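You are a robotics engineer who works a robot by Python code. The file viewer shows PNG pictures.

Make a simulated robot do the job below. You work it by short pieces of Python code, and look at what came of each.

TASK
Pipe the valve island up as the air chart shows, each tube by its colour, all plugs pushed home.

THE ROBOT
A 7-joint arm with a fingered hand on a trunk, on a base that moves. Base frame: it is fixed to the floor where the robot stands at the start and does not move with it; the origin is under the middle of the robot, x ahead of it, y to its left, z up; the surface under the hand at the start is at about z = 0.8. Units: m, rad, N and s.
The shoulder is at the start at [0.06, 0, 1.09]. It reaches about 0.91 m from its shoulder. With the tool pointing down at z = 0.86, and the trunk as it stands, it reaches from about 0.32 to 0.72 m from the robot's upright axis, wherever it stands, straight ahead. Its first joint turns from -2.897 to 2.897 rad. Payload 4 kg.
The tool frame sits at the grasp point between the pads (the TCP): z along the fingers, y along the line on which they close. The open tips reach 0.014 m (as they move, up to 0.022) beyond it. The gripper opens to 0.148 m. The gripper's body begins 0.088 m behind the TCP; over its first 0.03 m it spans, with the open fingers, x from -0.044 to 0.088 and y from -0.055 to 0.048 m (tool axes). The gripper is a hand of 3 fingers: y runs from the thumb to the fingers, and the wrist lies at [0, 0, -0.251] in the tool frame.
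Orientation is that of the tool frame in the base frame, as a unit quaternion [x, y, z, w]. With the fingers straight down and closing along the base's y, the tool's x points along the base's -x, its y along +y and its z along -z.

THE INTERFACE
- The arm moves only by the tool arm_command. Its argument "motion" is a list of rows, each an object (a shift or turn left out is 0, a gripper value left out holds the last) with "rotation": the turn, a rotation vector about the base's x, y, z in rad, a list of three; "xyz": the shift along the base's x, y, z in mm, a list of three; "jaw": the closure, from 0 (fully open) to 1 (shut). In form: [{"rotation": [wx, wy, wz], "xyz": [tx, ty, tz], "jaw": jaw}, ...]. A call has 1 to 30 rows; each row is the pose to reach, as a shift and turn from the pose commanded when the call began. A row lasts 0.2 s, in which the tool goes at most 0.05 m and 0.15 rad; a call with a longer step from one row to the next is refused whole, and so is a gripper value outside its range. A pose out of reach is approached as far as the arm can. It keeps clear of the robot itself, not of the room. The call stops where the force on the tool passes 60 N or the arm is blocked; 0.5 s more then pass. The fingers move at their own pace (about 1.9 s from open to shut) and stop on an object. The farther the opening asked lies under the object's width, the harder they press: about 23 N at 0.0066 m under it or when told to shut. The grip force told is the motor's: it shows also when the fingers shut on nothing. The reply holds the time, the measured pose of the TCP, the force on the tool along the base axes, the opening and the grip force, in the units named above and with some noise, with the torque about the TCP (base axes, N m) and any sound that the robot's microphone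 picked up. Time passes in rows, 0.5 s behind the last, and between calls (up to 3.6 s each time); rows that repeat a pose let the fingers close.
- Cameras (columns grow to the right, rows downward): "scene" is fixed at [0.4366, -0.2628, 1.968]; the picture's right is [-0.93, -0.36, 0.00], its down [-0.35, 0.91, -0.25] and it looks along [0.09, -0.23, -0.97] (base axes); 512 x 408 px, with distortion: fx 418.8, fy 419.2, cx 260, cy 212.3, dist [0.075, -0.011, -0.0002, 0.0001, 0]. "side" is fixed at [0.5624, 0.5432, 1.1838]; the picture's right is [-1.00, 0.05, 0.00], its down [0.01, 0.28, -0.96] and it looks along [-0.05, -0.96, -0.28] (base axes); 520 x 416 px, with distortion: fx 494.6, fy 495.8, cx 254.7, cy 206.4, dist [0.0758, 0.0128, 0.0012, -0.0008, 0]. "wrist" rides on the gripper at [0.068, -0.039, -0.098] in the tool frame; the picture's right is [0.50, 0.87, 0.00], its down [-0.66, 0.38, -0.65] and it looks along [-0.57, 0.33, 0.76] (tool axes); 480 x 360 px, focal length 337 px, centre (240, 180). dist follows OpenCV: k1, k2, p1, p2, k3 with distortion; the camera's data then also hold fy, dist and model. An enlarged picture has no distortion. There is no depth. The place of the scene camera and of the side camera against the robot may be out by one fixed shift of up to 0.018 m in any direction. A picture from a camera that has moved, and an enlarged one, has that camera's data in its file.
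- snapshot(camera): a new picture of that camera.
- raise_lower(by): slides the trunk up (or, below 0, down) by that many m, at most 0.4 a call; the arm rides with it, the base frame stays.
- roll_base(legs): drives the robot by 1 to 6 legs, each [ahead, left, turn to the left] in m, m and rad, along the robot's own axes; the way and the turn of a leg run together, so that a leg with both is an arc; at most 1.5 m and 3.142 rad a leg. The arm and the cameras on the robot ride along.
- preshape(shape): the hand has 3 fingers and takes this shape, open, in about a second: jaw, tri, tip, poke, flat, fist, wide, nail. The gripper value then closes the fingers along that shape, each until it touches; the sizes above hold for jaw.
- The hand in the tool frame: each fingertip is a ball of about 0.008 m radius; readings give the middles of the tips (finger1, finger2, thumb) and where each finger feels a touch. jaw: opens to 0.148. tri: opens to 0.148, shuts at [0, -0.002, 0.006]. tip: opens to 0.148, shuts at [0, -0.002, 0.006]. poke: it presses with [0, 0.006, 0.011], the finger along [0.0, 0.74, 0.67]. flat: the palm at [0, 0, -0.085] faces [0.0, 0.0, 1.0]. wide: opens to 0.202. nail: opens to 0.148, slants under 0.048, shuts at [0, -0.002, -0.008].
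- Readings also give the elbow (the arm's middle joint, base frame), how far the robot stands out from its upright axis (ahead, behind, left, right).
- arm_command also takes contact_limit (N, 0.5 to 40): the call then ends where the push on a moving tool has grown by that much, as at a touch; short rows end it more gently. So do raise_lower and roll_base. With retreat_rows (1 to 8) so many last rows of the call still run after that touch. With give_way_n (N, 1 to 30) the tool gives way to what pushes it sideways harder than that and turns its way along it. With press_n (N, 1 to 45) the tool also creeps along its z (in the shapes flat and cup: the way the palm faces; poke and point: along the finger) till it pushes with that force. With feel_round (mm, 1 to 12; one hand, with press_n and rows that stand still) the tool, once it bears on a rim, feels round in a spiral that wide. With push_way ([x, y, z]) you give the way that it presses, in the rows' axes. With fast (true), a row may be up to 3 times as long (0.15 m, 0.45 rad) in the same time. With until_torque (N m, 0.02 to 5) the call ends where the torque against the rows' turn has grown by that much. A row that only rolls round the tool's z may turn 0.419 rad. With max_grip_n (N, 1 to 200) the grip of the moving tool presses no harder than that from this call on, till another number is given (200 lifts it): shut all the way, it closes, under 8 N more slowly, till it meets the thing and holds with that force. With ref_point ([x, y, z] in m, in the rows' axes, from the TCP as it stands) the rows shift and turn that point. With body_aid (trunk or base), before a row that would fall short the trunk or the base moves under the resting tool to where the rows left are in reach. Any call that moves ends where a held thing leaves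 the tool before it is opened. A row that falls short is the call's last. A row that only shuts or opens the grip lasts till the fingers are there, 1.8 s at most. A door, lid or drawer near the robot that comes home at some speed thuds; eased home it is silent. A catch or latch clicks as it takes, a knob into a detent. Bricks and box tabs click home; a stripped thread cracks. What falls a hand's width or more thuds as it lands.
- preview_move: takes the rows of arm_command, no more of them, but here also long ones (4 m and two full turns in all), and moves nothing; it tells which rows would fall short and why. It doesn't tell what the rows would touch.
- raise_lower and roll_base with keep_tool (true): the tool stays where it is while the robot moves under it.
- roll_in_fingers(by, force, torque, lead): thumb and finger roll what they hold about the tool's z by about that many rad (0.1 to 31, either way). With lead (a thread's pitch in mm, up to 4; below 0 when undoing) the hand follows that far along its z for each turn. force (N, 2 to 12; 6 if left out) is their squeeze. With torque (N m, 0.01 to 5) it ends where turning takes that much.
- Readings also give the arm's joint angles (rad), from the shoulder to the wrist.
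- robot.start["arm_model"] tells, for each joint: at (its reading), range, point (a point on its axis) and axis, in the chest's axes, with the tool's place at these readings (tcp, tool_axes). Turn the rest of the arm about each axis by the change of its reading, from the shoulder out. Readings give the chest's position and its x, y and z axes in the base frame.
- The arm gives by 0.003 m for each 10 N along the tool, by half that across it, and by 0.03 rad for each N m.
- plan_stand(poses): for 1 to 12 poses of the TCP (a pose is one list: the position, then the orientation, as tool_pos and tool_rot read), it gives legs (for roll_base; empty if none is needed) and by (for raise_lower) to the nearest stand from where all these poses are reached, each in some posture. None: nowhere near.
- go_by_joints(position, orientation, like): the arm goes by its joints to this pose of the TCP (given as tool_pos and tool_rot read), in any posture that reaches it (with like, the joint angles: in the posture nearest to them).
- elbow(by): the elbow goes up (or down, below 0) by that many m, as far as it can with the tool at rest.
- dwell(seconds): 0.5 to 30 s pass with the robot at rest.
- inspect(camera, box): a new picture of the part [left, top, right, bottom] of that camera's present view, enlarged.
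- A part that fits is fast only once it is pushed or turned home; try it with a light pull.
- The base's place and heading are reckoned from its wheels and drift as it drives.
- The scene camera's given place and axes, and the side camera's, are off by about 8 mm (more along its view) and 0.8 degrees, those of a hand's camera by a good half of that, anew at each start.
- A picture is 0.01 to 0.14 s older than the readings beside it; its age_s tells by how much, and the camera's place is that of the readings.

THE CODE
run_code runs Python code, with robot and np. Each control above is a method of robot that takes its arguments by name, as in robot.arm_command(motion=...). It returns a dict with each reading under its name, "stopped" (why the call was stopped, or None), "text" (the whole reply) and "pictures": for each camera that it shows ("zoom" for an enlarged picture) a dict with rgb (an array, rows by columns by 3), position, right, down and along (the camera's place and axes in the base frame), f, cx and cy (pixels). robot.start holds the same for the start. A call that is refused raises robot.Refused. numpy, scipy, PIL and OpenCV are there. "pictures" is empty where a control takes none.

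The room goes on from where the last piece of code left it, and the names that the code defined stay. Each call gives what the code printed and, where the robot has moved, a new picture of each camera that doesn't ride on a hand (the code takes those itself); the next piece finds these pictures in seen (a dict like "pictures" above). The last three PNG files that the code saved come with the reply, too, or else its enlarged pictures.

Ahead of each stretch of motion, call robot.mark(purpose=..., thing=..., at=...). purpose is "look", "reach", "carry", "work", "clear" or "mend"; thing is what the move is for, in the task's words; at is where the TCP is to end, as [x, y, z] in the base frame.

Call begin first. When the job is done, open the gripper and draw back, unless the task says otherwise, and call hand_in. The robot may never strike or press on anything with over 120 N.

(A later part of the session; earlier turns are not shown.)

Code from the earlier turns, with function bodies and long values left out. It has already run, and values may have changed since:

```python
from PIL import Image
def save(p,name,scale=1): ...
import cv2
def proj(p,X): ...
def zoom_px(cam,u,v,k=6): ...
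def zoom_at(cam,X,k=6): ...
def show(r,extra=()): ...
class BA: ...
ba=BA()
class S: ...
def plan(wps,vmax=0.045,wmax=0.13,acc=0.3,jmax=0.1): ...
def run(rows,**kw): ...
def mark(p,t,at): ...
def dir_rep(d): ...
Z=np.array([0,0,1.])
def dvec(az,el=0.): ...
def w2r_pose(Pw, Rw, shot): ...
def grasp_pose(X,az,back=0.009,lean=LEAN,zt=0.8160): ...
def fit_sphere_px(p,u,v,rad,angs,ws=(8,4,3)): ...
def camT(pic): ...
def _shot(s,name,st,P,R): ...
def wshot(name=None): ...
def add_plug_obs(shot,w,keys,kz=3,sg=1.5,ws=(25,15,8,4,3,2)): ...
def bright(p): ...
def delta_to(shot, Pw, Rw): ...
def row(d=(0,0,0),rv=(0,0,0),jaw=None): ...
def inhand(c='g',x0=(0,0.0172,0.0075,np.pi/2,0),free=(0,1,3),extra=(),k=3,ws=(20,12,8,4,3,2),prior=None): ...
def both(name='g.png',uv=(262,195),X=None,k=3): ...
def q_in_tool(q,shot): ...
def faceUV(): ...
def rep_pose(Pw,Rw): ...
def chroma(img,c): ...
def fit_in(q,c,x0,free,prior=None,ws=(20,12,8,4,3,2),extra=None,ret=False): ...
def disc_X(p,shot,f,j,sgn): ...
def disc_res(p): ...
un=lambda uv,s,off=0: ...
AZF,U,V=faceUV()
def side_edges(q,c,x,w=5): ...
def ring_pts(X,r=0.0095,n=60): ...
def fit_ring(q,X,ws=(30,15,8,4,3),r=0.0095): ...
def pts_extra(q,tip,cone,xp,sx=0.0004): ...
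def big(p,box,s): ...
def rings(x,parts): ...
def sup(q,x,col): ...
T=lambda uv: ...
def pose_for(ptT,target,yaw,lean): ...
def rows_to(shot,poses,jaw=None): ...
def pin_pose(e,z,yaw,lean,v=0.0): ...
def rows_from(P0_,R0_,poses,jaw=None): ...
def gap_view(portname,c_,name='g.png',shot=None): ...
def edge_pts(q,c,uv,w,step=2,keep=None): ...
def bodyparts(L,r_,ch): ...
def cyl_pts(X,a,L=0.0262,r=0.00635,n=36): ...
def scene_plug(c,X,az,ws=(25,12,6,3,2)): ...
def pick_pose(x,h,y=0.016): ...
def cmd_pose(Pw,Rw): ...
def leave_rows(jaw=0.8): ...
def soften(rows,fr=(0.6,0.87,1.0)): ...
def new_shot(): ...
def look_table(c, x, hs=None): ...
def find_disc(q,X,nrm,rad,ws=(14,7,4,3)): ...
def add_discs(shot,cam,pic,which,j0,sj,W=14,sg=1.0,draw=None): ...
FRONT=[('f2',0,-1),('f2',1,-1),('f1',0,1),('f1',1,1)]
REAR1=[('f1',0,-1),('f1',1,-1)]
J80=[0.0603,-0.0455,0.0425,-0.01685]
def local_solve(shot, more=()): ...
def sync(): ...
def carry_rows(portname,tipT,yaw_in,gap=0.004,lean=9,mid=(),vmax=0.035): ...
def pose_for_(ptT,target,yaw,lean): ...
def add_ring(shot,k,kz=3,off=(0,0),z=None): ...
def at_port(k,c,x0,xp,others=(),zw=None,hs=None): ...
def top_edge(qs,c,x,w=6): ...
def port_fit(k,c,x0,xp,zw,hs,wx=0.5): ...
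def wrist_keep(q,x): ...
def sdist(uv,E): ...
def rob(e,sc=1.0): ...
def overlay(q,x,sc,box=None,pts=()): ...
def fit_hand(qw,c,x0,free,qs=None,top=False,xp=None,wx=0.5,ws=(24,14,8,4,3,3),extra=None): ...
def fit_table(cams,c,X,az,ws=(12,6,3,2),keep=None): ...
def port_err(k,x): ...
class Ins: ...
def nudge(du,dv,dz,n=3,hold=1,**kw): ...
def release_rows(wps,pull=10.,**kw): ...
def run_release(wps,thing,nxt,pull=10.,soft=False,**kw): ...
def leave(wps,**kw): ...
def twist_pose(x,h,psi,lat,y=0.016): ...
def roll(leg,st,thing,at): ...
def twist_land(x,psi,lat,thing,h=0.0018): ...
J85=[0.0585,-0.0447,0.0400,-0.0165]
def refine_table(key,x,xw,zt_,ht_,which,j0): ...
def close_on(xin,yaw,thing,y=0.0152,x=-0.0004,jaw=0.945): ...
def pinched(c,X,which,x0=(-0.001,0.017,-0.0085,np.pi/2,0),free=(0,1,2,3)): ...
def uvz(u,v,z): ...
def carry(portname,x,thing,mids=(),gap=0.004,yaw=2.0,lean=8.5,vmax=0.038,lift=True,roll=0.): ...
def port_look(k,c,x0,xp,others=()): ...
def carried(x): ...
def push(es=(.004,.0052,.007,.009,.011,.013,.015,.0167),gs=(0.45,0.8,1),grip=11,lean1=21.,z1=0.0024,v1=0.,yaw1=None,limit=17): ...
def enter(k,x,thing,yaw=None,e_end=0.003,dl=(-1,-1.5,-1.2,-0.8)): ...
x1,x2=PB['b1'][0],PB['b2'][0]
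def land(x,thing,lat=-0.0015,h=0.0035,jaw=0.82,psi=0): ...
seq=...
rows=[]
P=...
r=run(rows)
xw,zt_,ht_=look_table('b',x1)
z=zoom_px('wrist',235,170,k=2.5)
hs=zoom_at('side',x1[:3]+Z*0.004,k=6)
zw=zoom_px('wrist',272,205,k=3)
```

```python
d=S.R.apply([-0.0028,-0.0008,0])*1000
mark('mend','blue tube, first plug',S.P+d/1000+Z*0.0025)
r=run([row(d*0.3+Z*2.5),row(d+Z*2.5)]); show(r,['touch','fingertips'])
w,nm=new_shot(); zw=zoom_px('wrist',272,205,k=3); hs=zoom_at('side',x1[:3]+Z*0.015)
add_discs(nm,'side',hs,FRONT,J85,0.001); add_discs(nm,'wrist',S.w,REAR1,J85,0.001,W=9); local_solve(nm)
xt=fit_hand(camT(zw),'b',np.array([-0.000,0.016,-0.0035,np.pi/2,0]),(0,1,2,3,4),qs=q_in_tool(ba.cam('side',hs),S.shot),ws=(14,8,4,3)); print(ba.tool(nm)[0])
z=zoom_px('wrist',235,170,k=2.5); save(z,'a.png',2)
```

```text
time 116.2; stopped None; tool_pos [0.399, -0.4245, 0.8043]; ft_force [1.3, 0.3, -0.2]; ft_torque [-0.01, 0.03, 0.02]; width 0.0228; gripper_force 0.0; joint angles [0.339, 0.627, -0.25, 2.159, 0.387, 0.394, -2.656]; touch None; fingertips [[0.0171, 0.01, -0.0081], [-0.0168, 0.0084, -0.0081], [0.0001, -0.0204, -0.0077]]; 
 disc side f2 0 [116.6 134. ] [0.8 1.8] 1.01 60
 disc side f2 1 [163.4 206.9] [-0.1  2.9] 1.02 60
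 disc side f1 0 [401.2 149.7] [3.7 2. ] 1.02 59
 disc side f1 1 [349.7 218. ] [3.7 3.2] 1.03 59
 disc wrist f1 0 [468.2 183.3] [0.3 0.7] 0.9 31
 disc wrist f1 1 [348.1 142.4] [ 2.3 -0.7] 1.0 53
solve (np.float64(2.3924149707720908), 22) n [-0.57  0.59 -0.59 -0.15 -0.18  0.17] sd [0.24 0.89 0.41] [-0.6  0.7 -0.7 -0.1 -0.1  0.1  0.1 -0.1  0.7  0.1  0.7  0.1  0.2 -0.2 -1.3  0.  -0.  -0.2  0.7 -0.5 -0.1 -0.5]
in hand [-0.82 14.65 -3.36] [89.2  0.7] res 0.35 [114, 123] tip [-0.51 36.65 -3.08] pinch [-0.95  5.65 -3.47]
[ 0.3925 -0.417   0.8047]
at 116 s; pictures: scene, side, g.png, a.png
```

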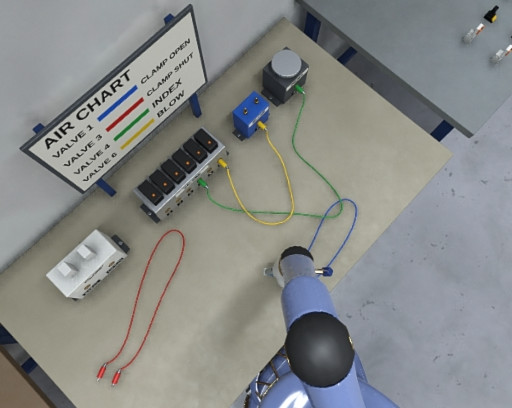

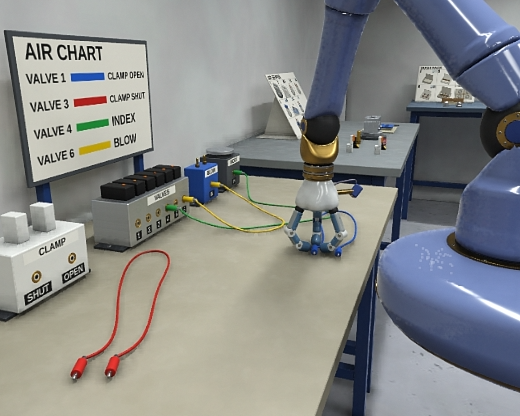

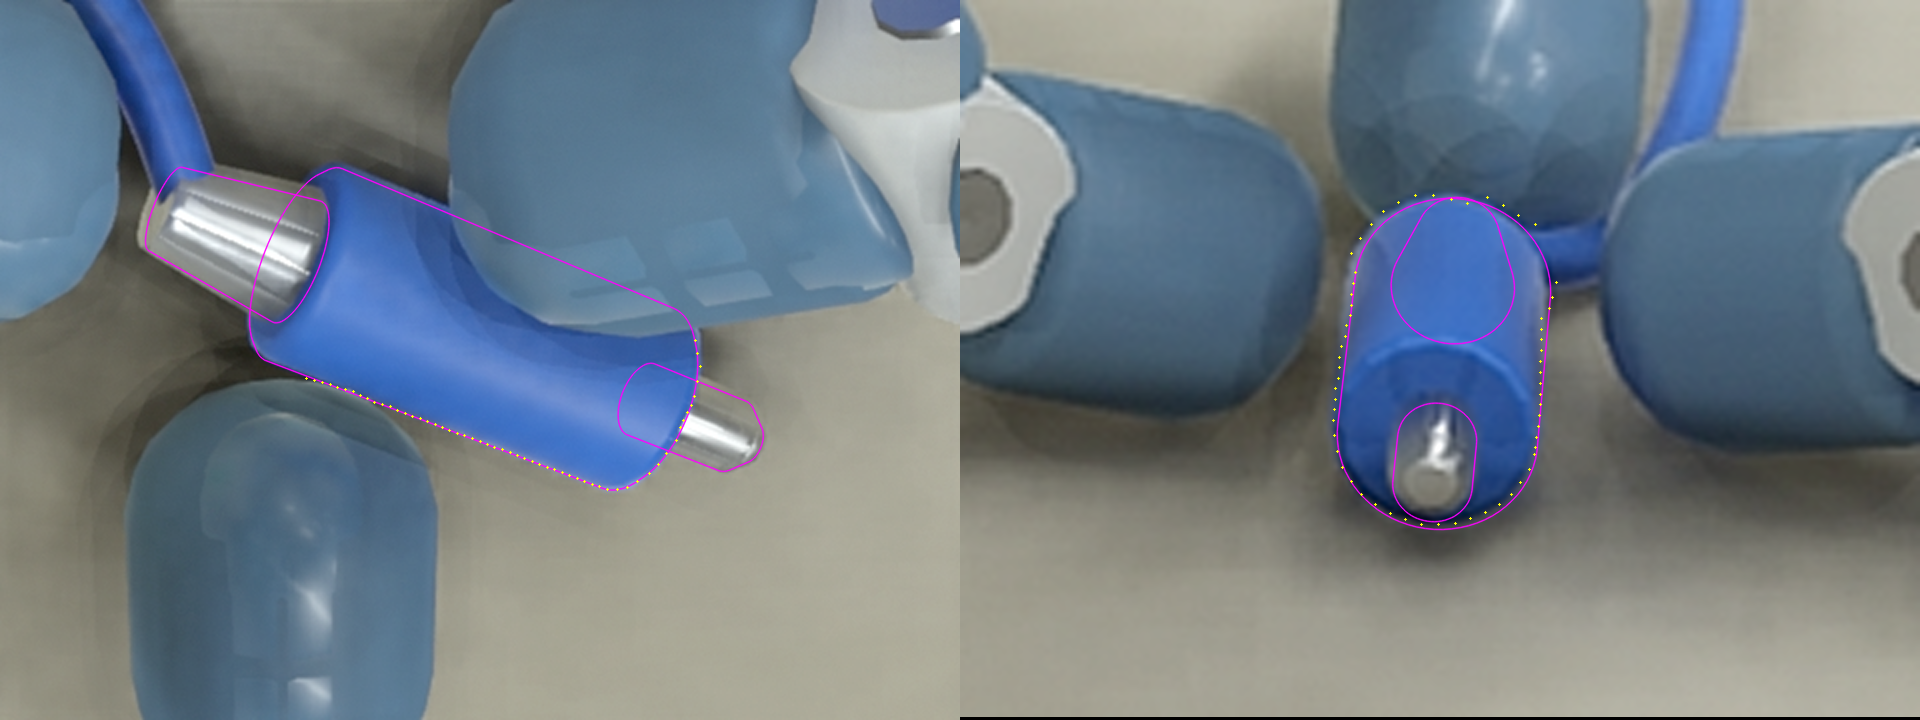

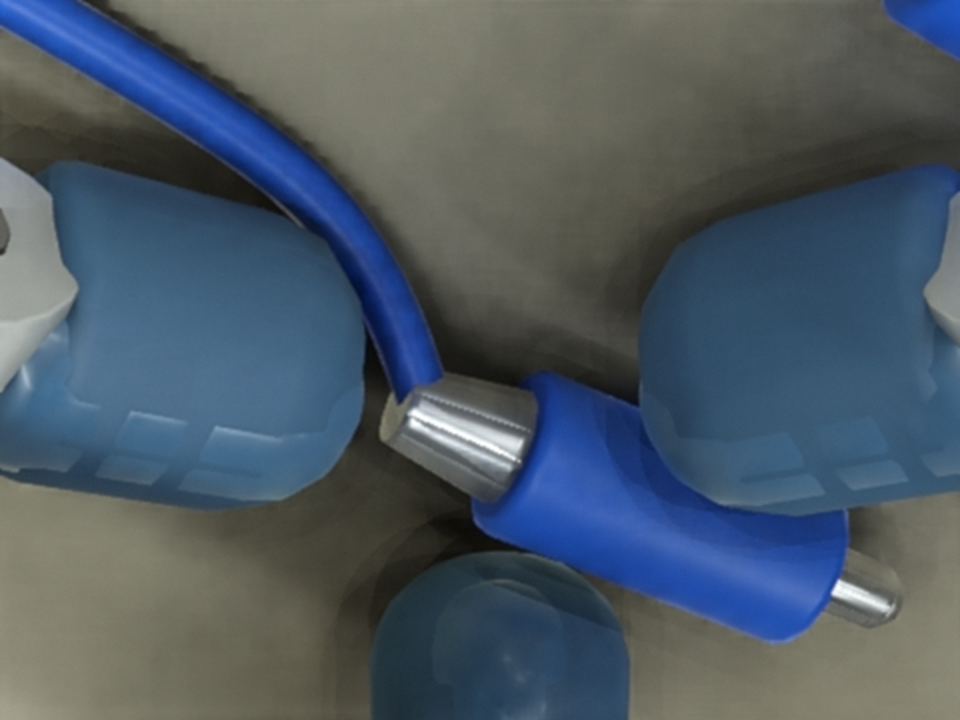

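```python
xin=np.array([-0.0008,0.0148,-0.0032])
r=close_on(xin,0.,'blue tube, first plug',x=0.0004)
xJ=pinched('b',x1[:3]+Z*0.015,FRONT,free=(0,1,2,3,4)); sync(); print(S.P,r['tool_pos'])
```

```text
time 117.7; stopped None; tool_pos [0.3997, -0.4257, 0.7999]; ft_force [-0.1, -0.5, 2.9]; ft_torque [0.0, -0.01, 0.0]; width 0.0152; gripper_force 3.4; joint angles [0.347, 0.646, -0.239, 2.15, 0.393, 0.386, -2.658]; fingertips [[0.0129, 0.0068, -0.0089], [-0.0132, 0.0064, -0.009], [0.0001, -0.014, -0.009]]; touch [[0.0078, 0.0075, -0.0058], [-0.0086, 0.0065, -0.006], [-0.0005, -0.0142, -0.0027]]; mean force [0.0, 0.2, 3.52]; 
 disc side f2 0 [118.1 150.5] [-2.4 -2.2] 1.01 60
 disc side f2 1 [168.6 219.7] [-2.6 -1.9] 1.01 60
 disc side f1 0 [385.2 165.9] [ 0.2 -1.9] 1.02 59
 disc side f1 1 [331. 230.] [ 0.1 -1.3] 1.01 59
 disc wrist f1 0 [451.4 183.8] [2.7 0.2] 1.02 43
 disc wrist f1 1 [332.6 147.5] [ 1.3 -0.2] 0.99 53
solve (np.float64(0.6086103762075279), 22) n [ 0.37 -0.14  0.44  0.05 -0.17 -0.09] sd [0.23 0.84 0.4 ] [ 0.4 -0.2  0.5  0.  -0.1 -0.   0.4 -0.3  0.4 -0.2  0.1  0.1  0.3  0.2 -0.2  0.  -0.1 -0.2  0.1 -0.   0.2 -0.1]
[ 0.3943 -0.4189  0.7991] bench plug z in tool -0.008826893486532539
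in hand [-1.16 16.96 -8.5 ] [92.3  0. ] res 0.24 [137] tip [-2.06 38.94 -8.5 ] pinch [-0.79  7.97 -8.5 ]
in hand [-0.53 16.35 -9.2 ] [92.4  0.2] res 0.32 [138, 126] tip [-1.46 38.33 -9.13] pinch [-0.14  7.36 -9.22]
[ 0.3997 -0.4242  0.7991] [0.3997, -0.4257, 0.7999]
at 118 s; pictures: scene, side, g.png
```

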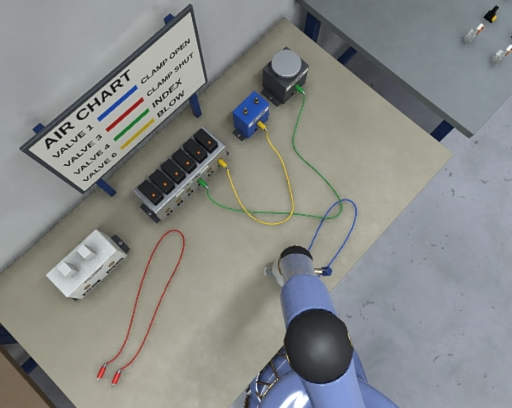

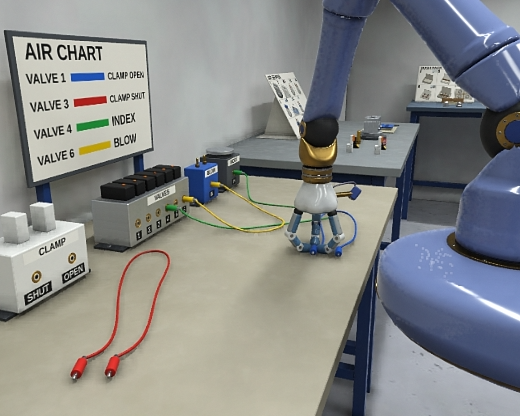

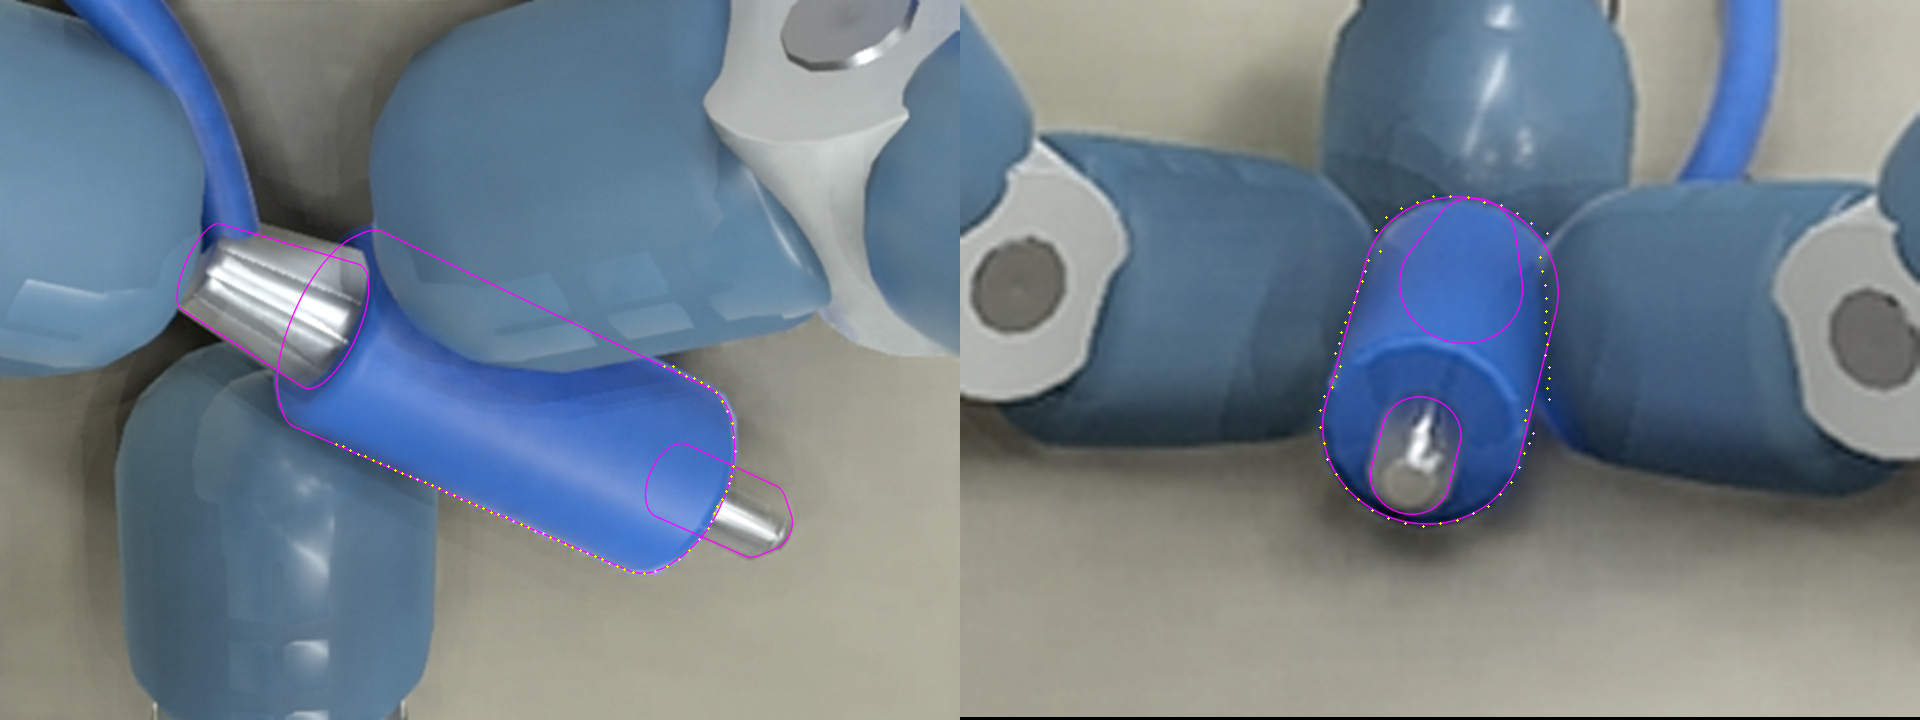

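```python
xJ[4]=0
r=carry('v1',xJ,'blue tube plug to valve 1',mids=[(uvz(0.66,-0.18,0.865),0.6)],gap=0.007,yaw=3.0)
w,nm=new_shot(); q=ba.cam('wrist',w,nm); im=big(w,(0,0,480,360),2).copy()
for k in ('v1','v2','v3'):
    u,v=proj(q,ba.pt(k)); cv2.circle(im,(int(u*2),int(v*2)),6,(255,0,255),2)
Image.fromarray(im).save('a.png')
```

```text
20 every row is in reach
time 122.0; stopped None; tool_pos [0.7237, -0.4517, 0.8405]; ft_force [-0.4, -0.1, -0.4]; ft_torque [0.01, 0.0, 0.03]; width 0.0132; gripper_force 3.7; joint angles [-0.143, 1.114, -0.628, 1.112, 0.731, 0.969, -0.593]; fingertips [[0.0129, 0.0068, -0.0089], [-0.012, 0.0061, -0.0087], [0.0003, -0.0148, -0.0084]]; touch [[0.0076, 0.0068, -0.0083], [-0.0057, 0.0073, -0.0079], None];
at 122 s; pictures: scene, side, a.png
```

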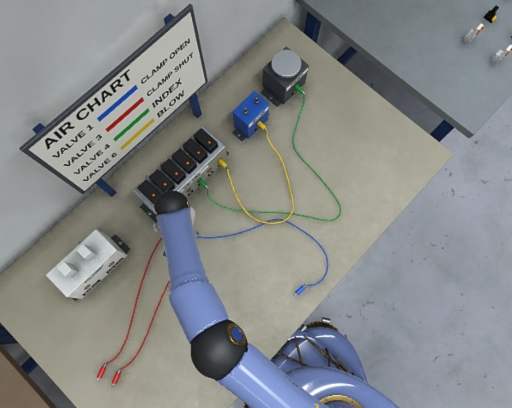

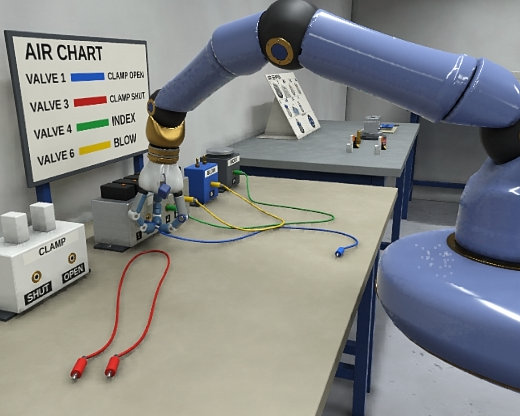

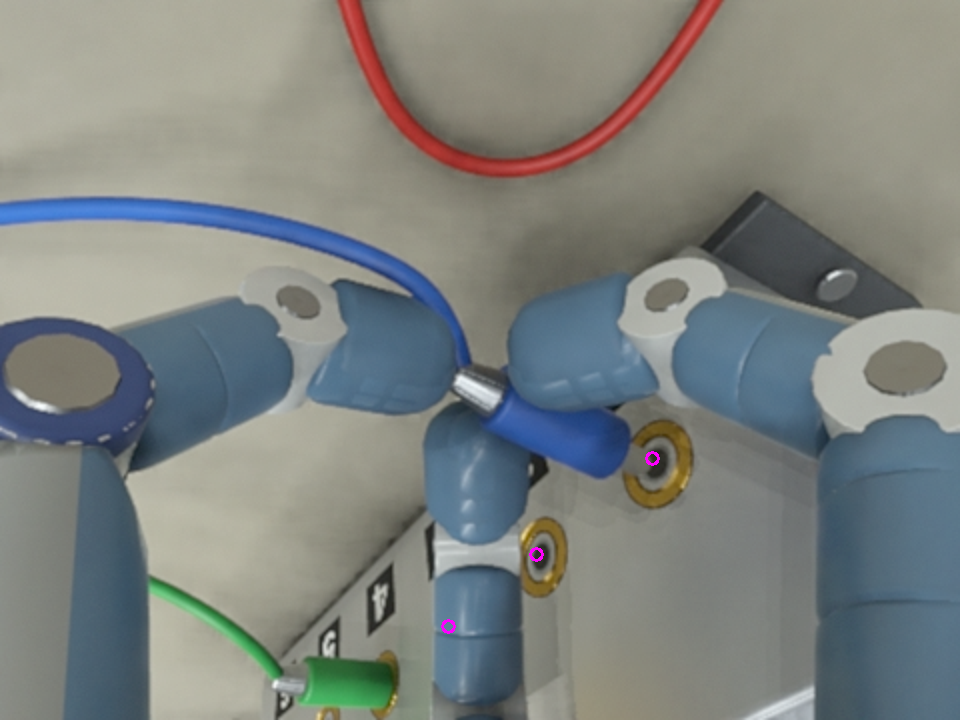

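```python
xa,xb=port_look('v1','b',carried(xJ),-0.0002,('v2',))
```

```text
disc side f1 0 [196.8 169.5] [4.4 0.6] 1.02 60
 disc side f1 1 [242.7 238.9] [4.  1.2] 1.03 60
 disc wrist f1 0 [451.5 183.6] [ 2.8 -0. ] 1.03 60
 disc wrist f1 1 [332.5 146.9] [ 1.3 -0.8] 1.02 60
solve (np.float64(0.5306446416211088), 18) n [-1.62 -0.22 -0.41 -0.1  -0.3   0.31] sd [0.49 1.88 0.7 ] [-0.8 -0.1 -0.2 -0.  -0.1  0.1  0.3 -0.2  0.3  0.  -0.2 -0.1  0.1  0.1 -0.2 -0.   0.   0.1]
 ring v1 [-6.7  5.2] 0.992 84
 ring v2 [-2.9  2.1] 0.982 69
solve (np.float64(1.4766363426929372), 22) n [-1.87  1.96  0.36 -0.86 -1.09  1.84] sd [0.35 0.67 0.44] [ 0.3 -0.  -0.2  0.1 -0.9  1.   0.2 -0.2 -0.3  0.5  0.3 -0.2  0.3  0.1 -0.5 -0.2 -0.2  0.  -0.3 -0.  -0.1  0.2]
in hand [-0.49 16.82 -8.6 ] [92.2 -0.1] res 0.25 [137] tip [-1.33 38.81 -8.62] pinch [-0.15  7.83 -8.59]
   port - tip [ 7.  -2.1 -3.7] yaw,pitch [1.1 8.7]
in hand [-0.24 16.56 -8.88] [92.2 -0.1] res 0.39 [137, 72] tip [-1.09 38.55 -8.91] pinch [ 0.1   7.57 -8.87]
   port - tip [ 7.3 -2.3 -4. ] yaw,pitch [1.  8.7]
at 122 s; pictures: wF.png, g.png
```

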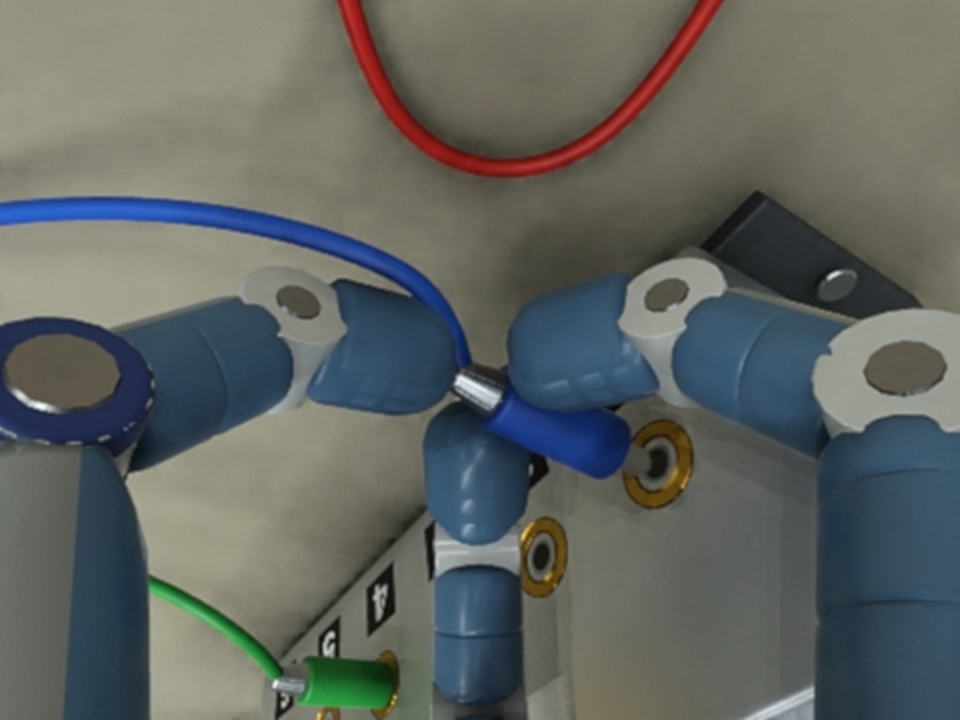

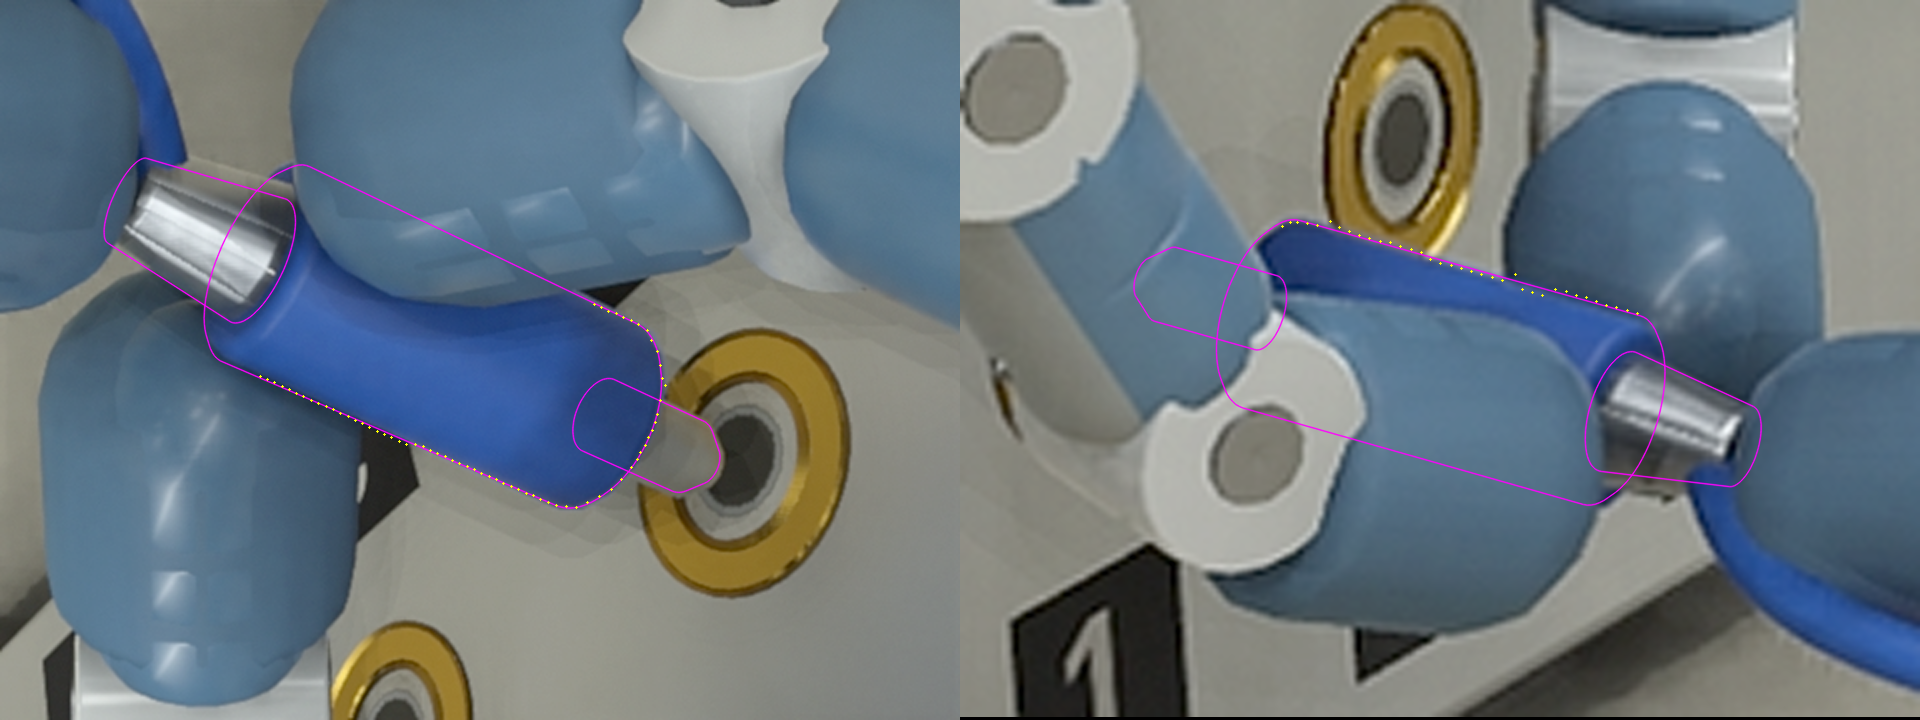

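```python
x=(xa+xb)/2
r=enter('v1',x,'blue tube plug into valve 1',yaw=2.3)
```

```text
[[1.0, -2.1, -3.1], [4.9, -3.8, -2.8], [6.8, -4.6, -3.0], [8.5, -5.3, -3.2]]
time 123.1; stopped None; tool_pos [0.7325, -0.4564, 0.8352]; ft_force [-3.1, 0.0, -0.5]; ft_torque [0.02, -0.01, 0.01]; width 0.0128; gripper_force 3.2; joint angles [-0.124, 1.164, -0.635, 1.016, 0.721, 1.019, -0.532]; touch [[0.0068, 0.0068, -0.0081], [-0.006, 0.0063, -0.0086], [0.0001, -0.0075, -0.009]]; 
F [-2.9 -1.2 -0.5]
at 123 s; pictures: scene, side, g.png
```

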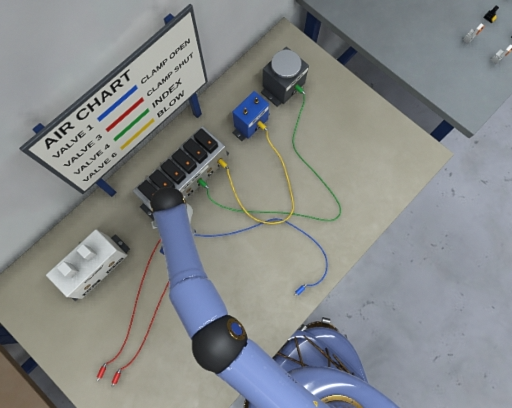

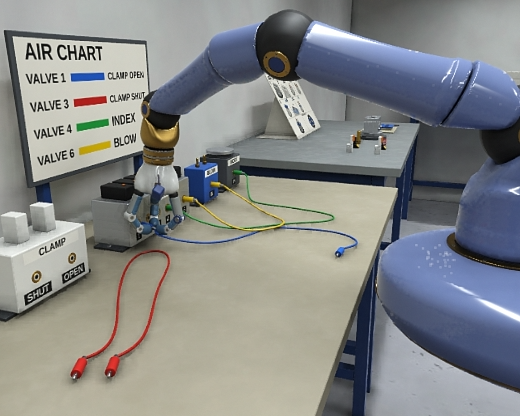

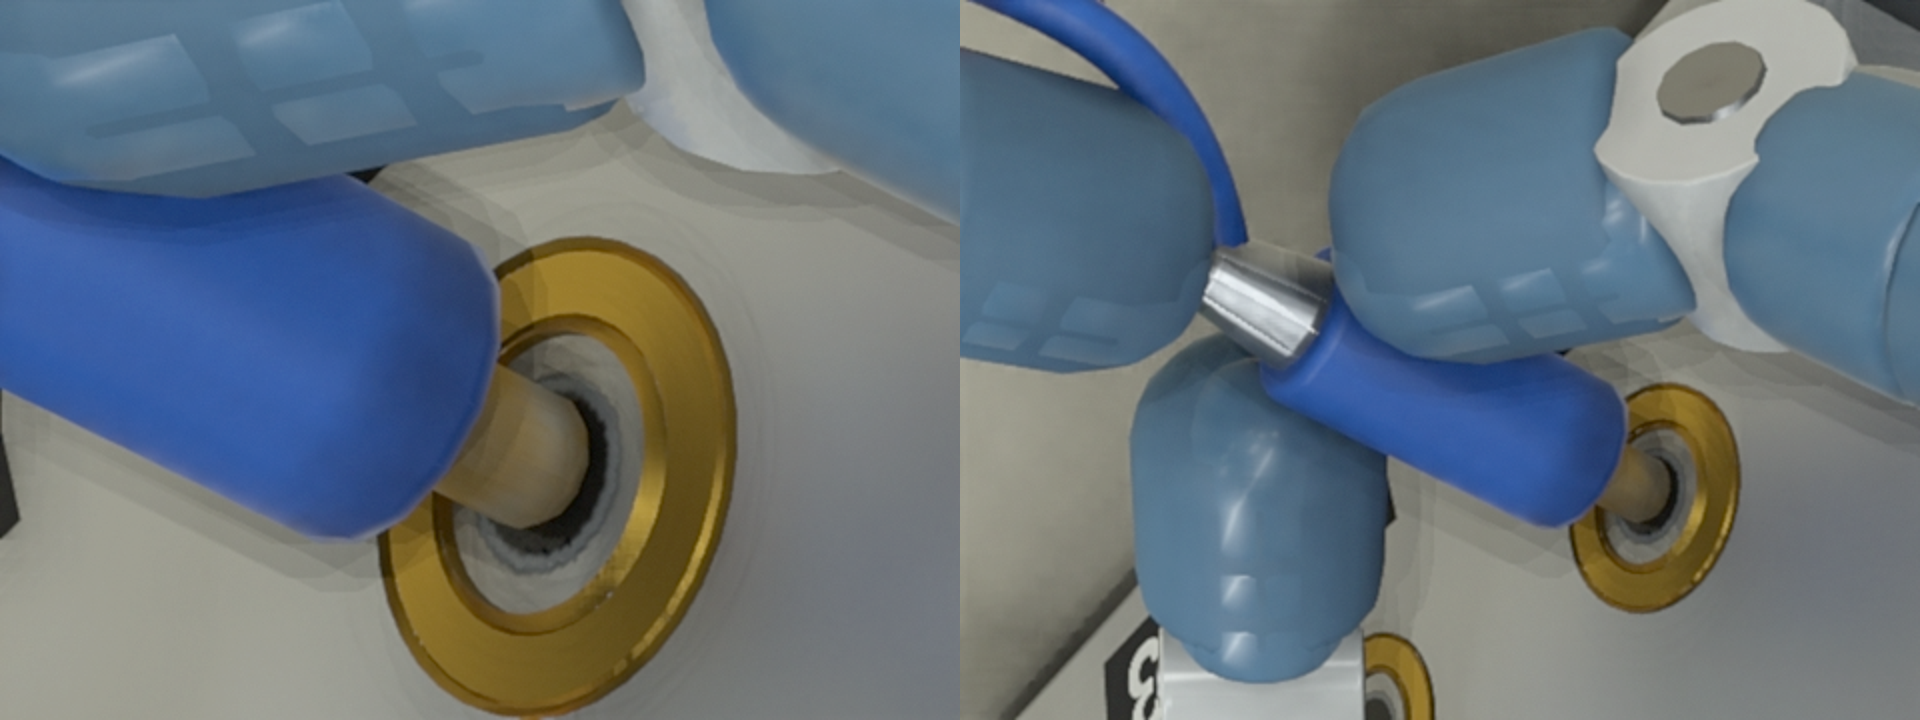

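```python
r=push(limit=14,es=(.0037,.005,.007,.009,.011,.013,.015,.0165))
```

```text
[-28.7  -0.1  -4.3] [[0.5, -0.2, 2.6], [1.9, -0.7, 4.5], [4.1, -1.6, 5.7], [6.2, -2.6, 5.6], [8.4, -3.5, 5.7], [10.6, -4.4, 5.7], [12.7, -5.3, 5.7], [14.3, -5.9, 5.7]]
time 125.2; stopped stopped in row 8: the force on the tool changed by as much as was asked; the commanded pose now lies on the row's line, as far along as the tool got; tool_pos [0.7396, -0.4582, 0.8395]; ft_force [-6.8, 4.2, 0.1]; ft_torque [-0.01, -0.02, 0.06]; width 0.0106; gripper_force 11.5; joint angles [-0.154, 1.059, -0.59, 1.257, 0.85, 0.752, -0.71]; fingertips [[0.012, 0.0044, -0.008], [-0.0108, 0.0032, -0.0074], [0.0005, -0.0131, -0.009]]; touch [[0.0063, 0.0041, -0.0064], [-0.0068, 0.0045, -0.0063], [0.0002, -0.0069, -0.0081]]; 
[]
ring [27.4 12.3] 0.983
at 125 s; pictures: scene, side, g.png
```

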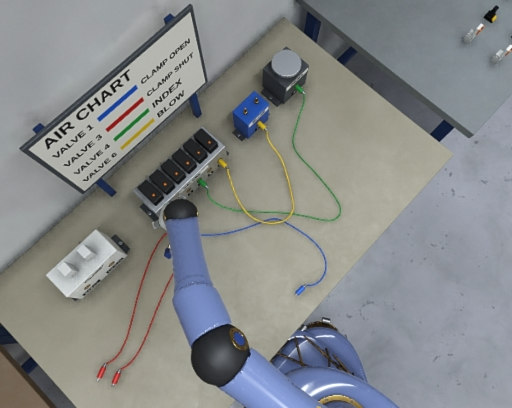

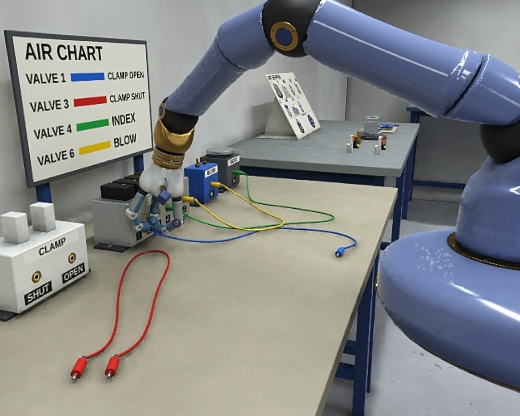

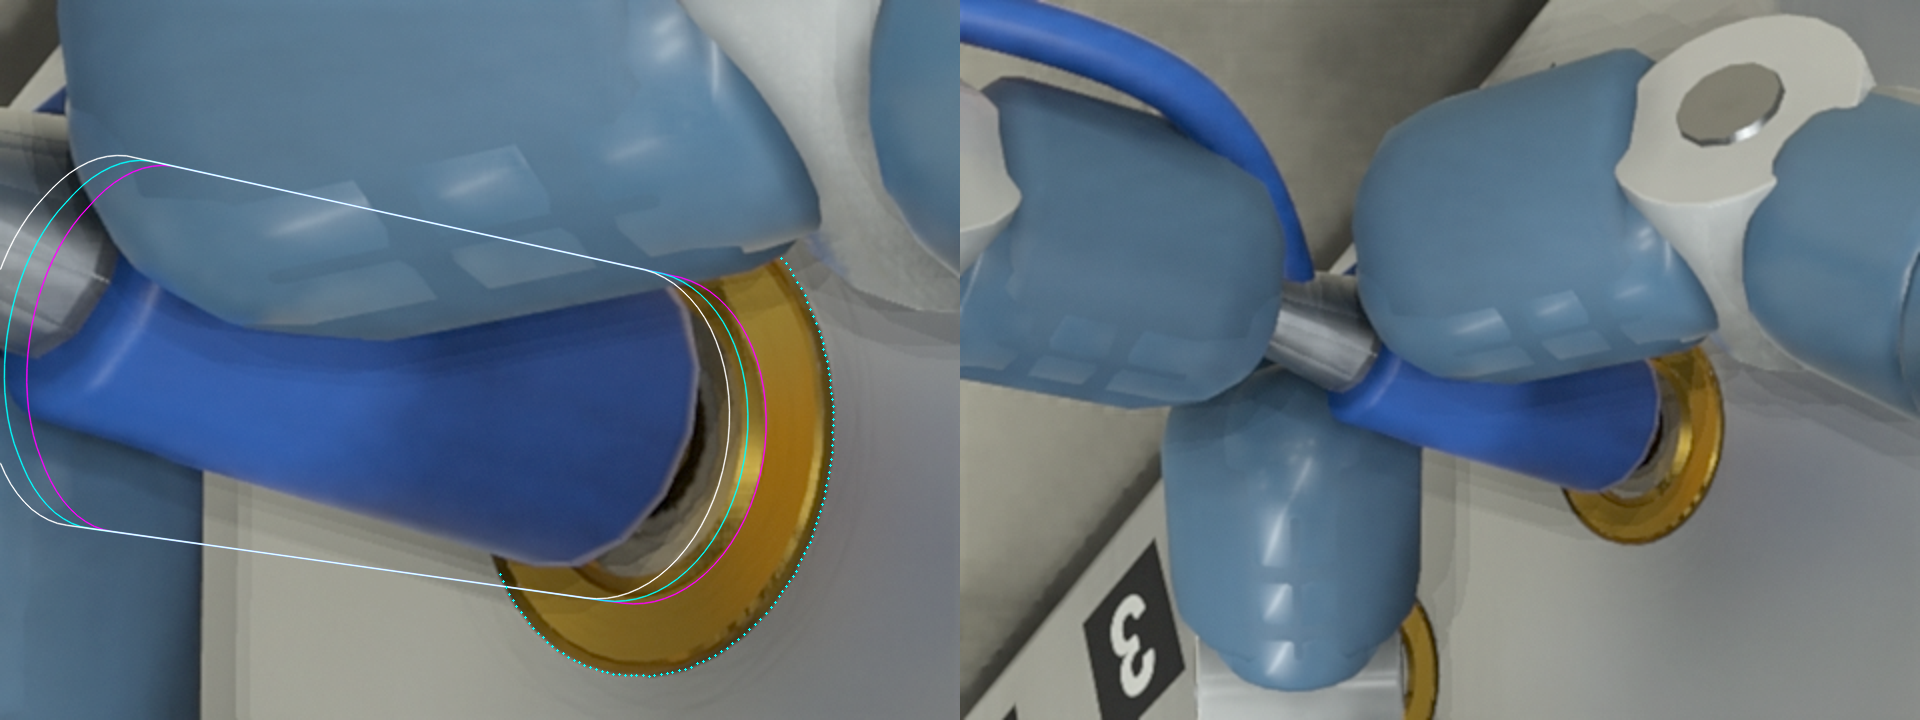

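```python
x0=np.array([-0.0005,0.0135,-0.0085,np.radians(92),0.2])
xa,xb=port_look('v1','b',x0,None,())
Pt,Rt=ba.tool(S.shot); 
for x_ in (xa,xb):
    a=dvec(x_[3],x_[4]); print('pinch off',(Pt+Rt.apply(x_[:3]-0.010*a)-ba.pt('v1'))@np.c_[U,V,Z]*1000)
print('tool - nominal',(Pt-Ins.P)@np.c_[U,V,Z]*1000,np.degrees((Rt*Ins.R.inv()).as_rotvec()))
```

```text
disc side f1 0 [180.6 166.7] [14.9  3.3] 1.03 54
 disc side f1 1 [217.3 235.8] [15.8  4. ] 1.02 60
 disc wrist f1 0 [437.4 182.7] [-11.3  -0.9] 1.01 55
 disc wrist f1 1 [321.9 146.3] [-9.3 -1.5] 1.01 59
solve (np.float64(6.030603627037343), 18) n [-3.42 -0.58 -0.16 -0.35 -0.12  0.34] sd [0.52 1.91 0.71] [-1.7 -0.3 -0.1 -0.1 -0.   0.1 -1.4  1.1 -1.9  1.6 -0.  -0.3 -0.2  0.3  0.1 -0.1  0.6  0.9]
 ring v1 [-10.   11.5] 0.985 56
solve (np.float64(8.335617870186695), 20) n [-3.94  3.13  0.86  0.28 -0.76  2.17] sd [0.48 1.07 0.57] [ 0.6 -0.5 -2.   1.6  0.4  0.1 -0.2  0.5 -1.4  1.  -2.   1.5 -0.4 -0.2 -0.4  0.5  0.   0.1  0.5  1.3]
in hand [-1.61 14.61 -4.47] [88.8  6.3] res 0.25 [113] tip [-1.17 36.47 -2.06] pinch [-1.79  5.66 -5.46]
   port - tip [-4.2 -1.7 -2.3] yaw,pitch [ 3.3 11.3]
in hand [-2.14 16.74 -3.65] [97.6 15. ] res 0.38 [109, 58] tip [-4.97 37.81  2.03] pinch [-0.99  8.13 -5.97]
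   port - tip [-6.9  2.   1.2] yaw,pitch [-5.2  2.6]
pinch off [-27.1022  -0.1123  -4.0285]
pinch off [-24.9575   0.9218  -2.6414]
tool - nominal [-11.3023   1.7269  -2.6035] [ 1.1018  3.1315 -0.1558]
at 125 s; pictures: wF.png, g.png
```

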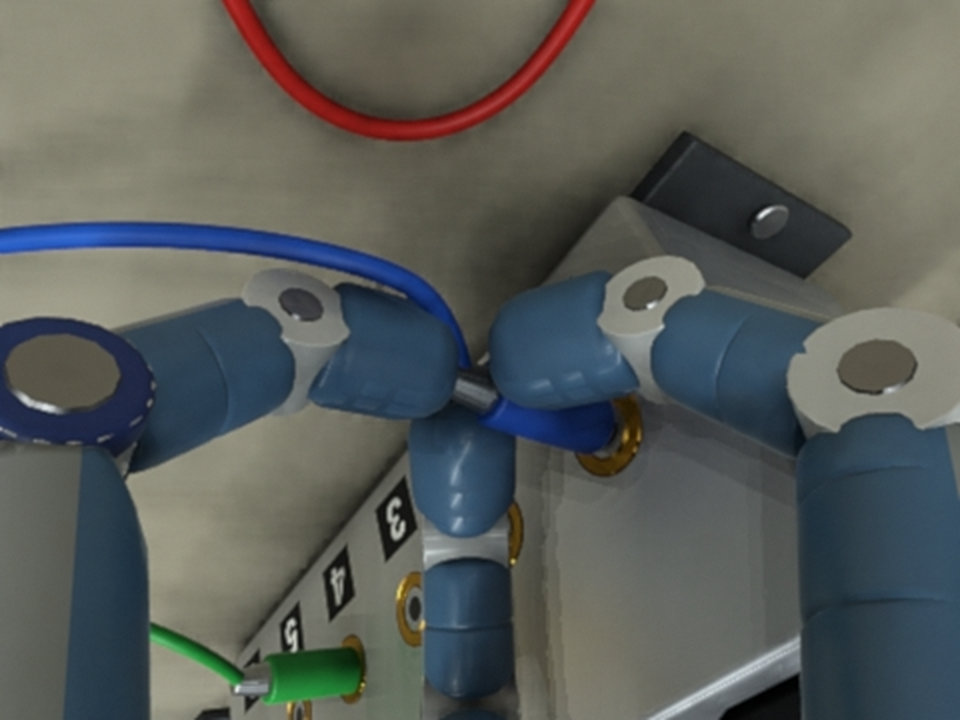

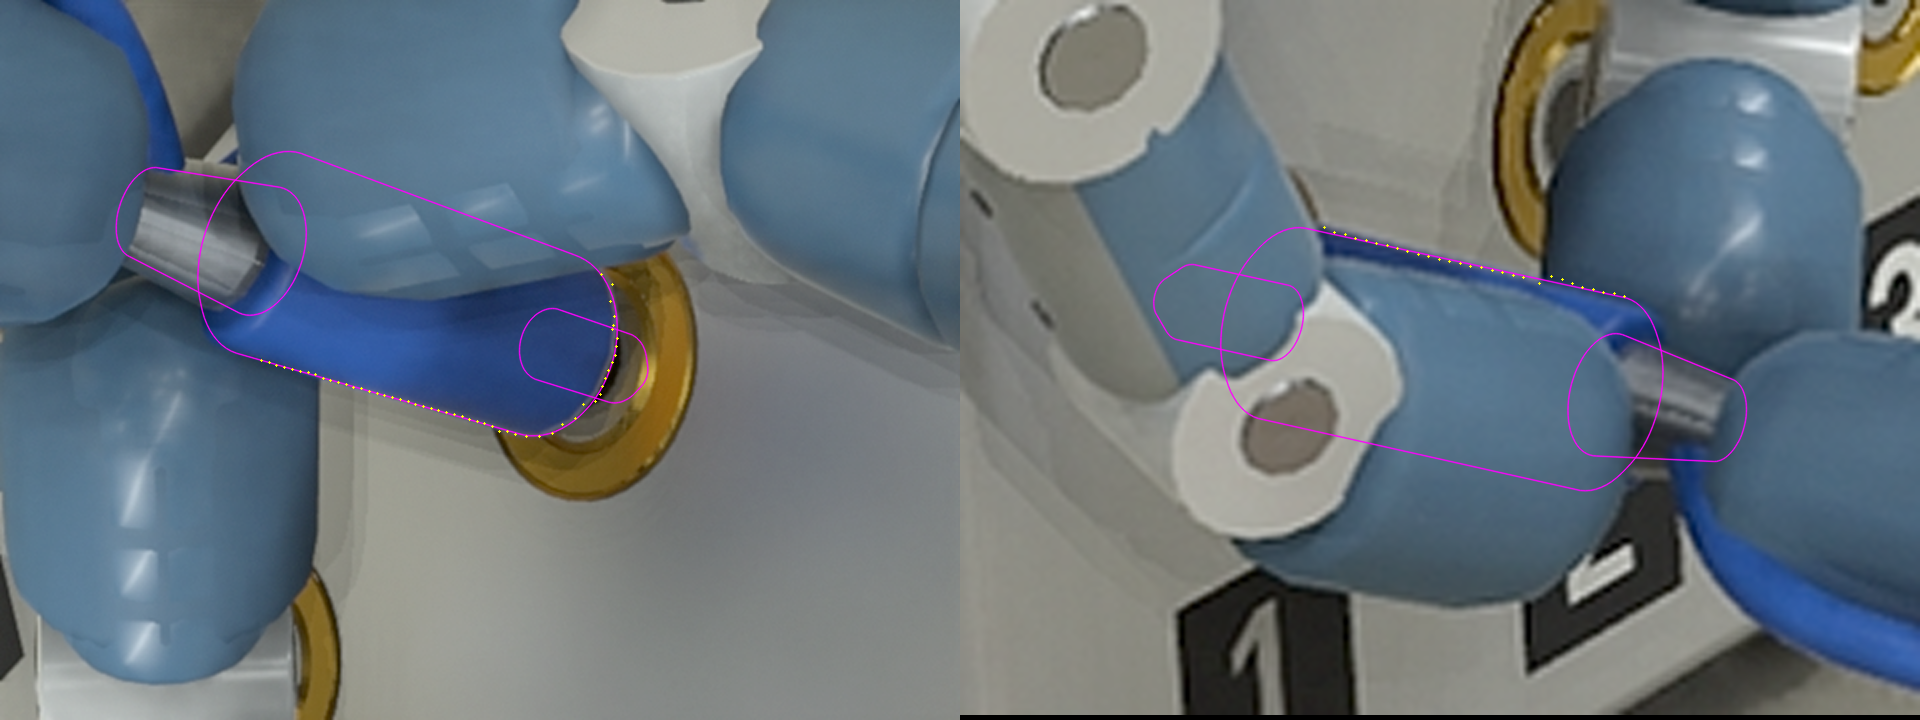

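```python
def shove(ds,limit=9,**kw):
    ps=[(Ins.P+uvz(*(np.array(d)/1000)),Ins.R) for d in ds]
    rows=rows_from(Ins.P,Ins.R,ps); mark('work',Ins.thing,S.P+np.array(rows[-1]['xyz'])/1000)
    r=run(rows,contact_limit=limit,**kw); Ins.P=ps[-1][0]; show(r,['fingertips','touch']); f=np.array(r['ft_force']); print('F',np.round([f@dir_rep(U),f@dir_rep(V),f[2]],1)); print([l for l in r['text'].split('\n') if 'heard' in l]); gap_view(Ins.k,None); return r
r=shove([(-0.3,-0.3,2),(0,-0.5,3.6),(1.5,-0.5,3.8),(3,-0.5,3.8),(4.5,-0.5,3.8),(6,-0.5,3.8)])
```

```text
time 126.8; stopped None; tool_pos [0.7415, -0.4601, 0.8443]; ft_force [-8.9, 2.7, -1.7]; ft_torque [0.02, -0.02, 0.03]; width 0.0105; gripper_force 11.0; joint angles [-0.15, 1.068, -0.595, 1.227, 0.84, 0.771, -0.693]; fingertips [[0.012, 0.0044, -0.008], [-0.0108, 0.0032, -0.0074], [0.0005, -0.0131, -0.009]]; touch [[0.0064, 0.0033, -0.0058], [-0.0047, 0.0032, -0.0045], [-0.0008, -0.008, -0.0081]]; 
F [-9.2 -1.  -1.7]
['heard: snap']
ring [ 6.1 14.6] 1.001
at 127 s; pictures: scene, side, g.png
```

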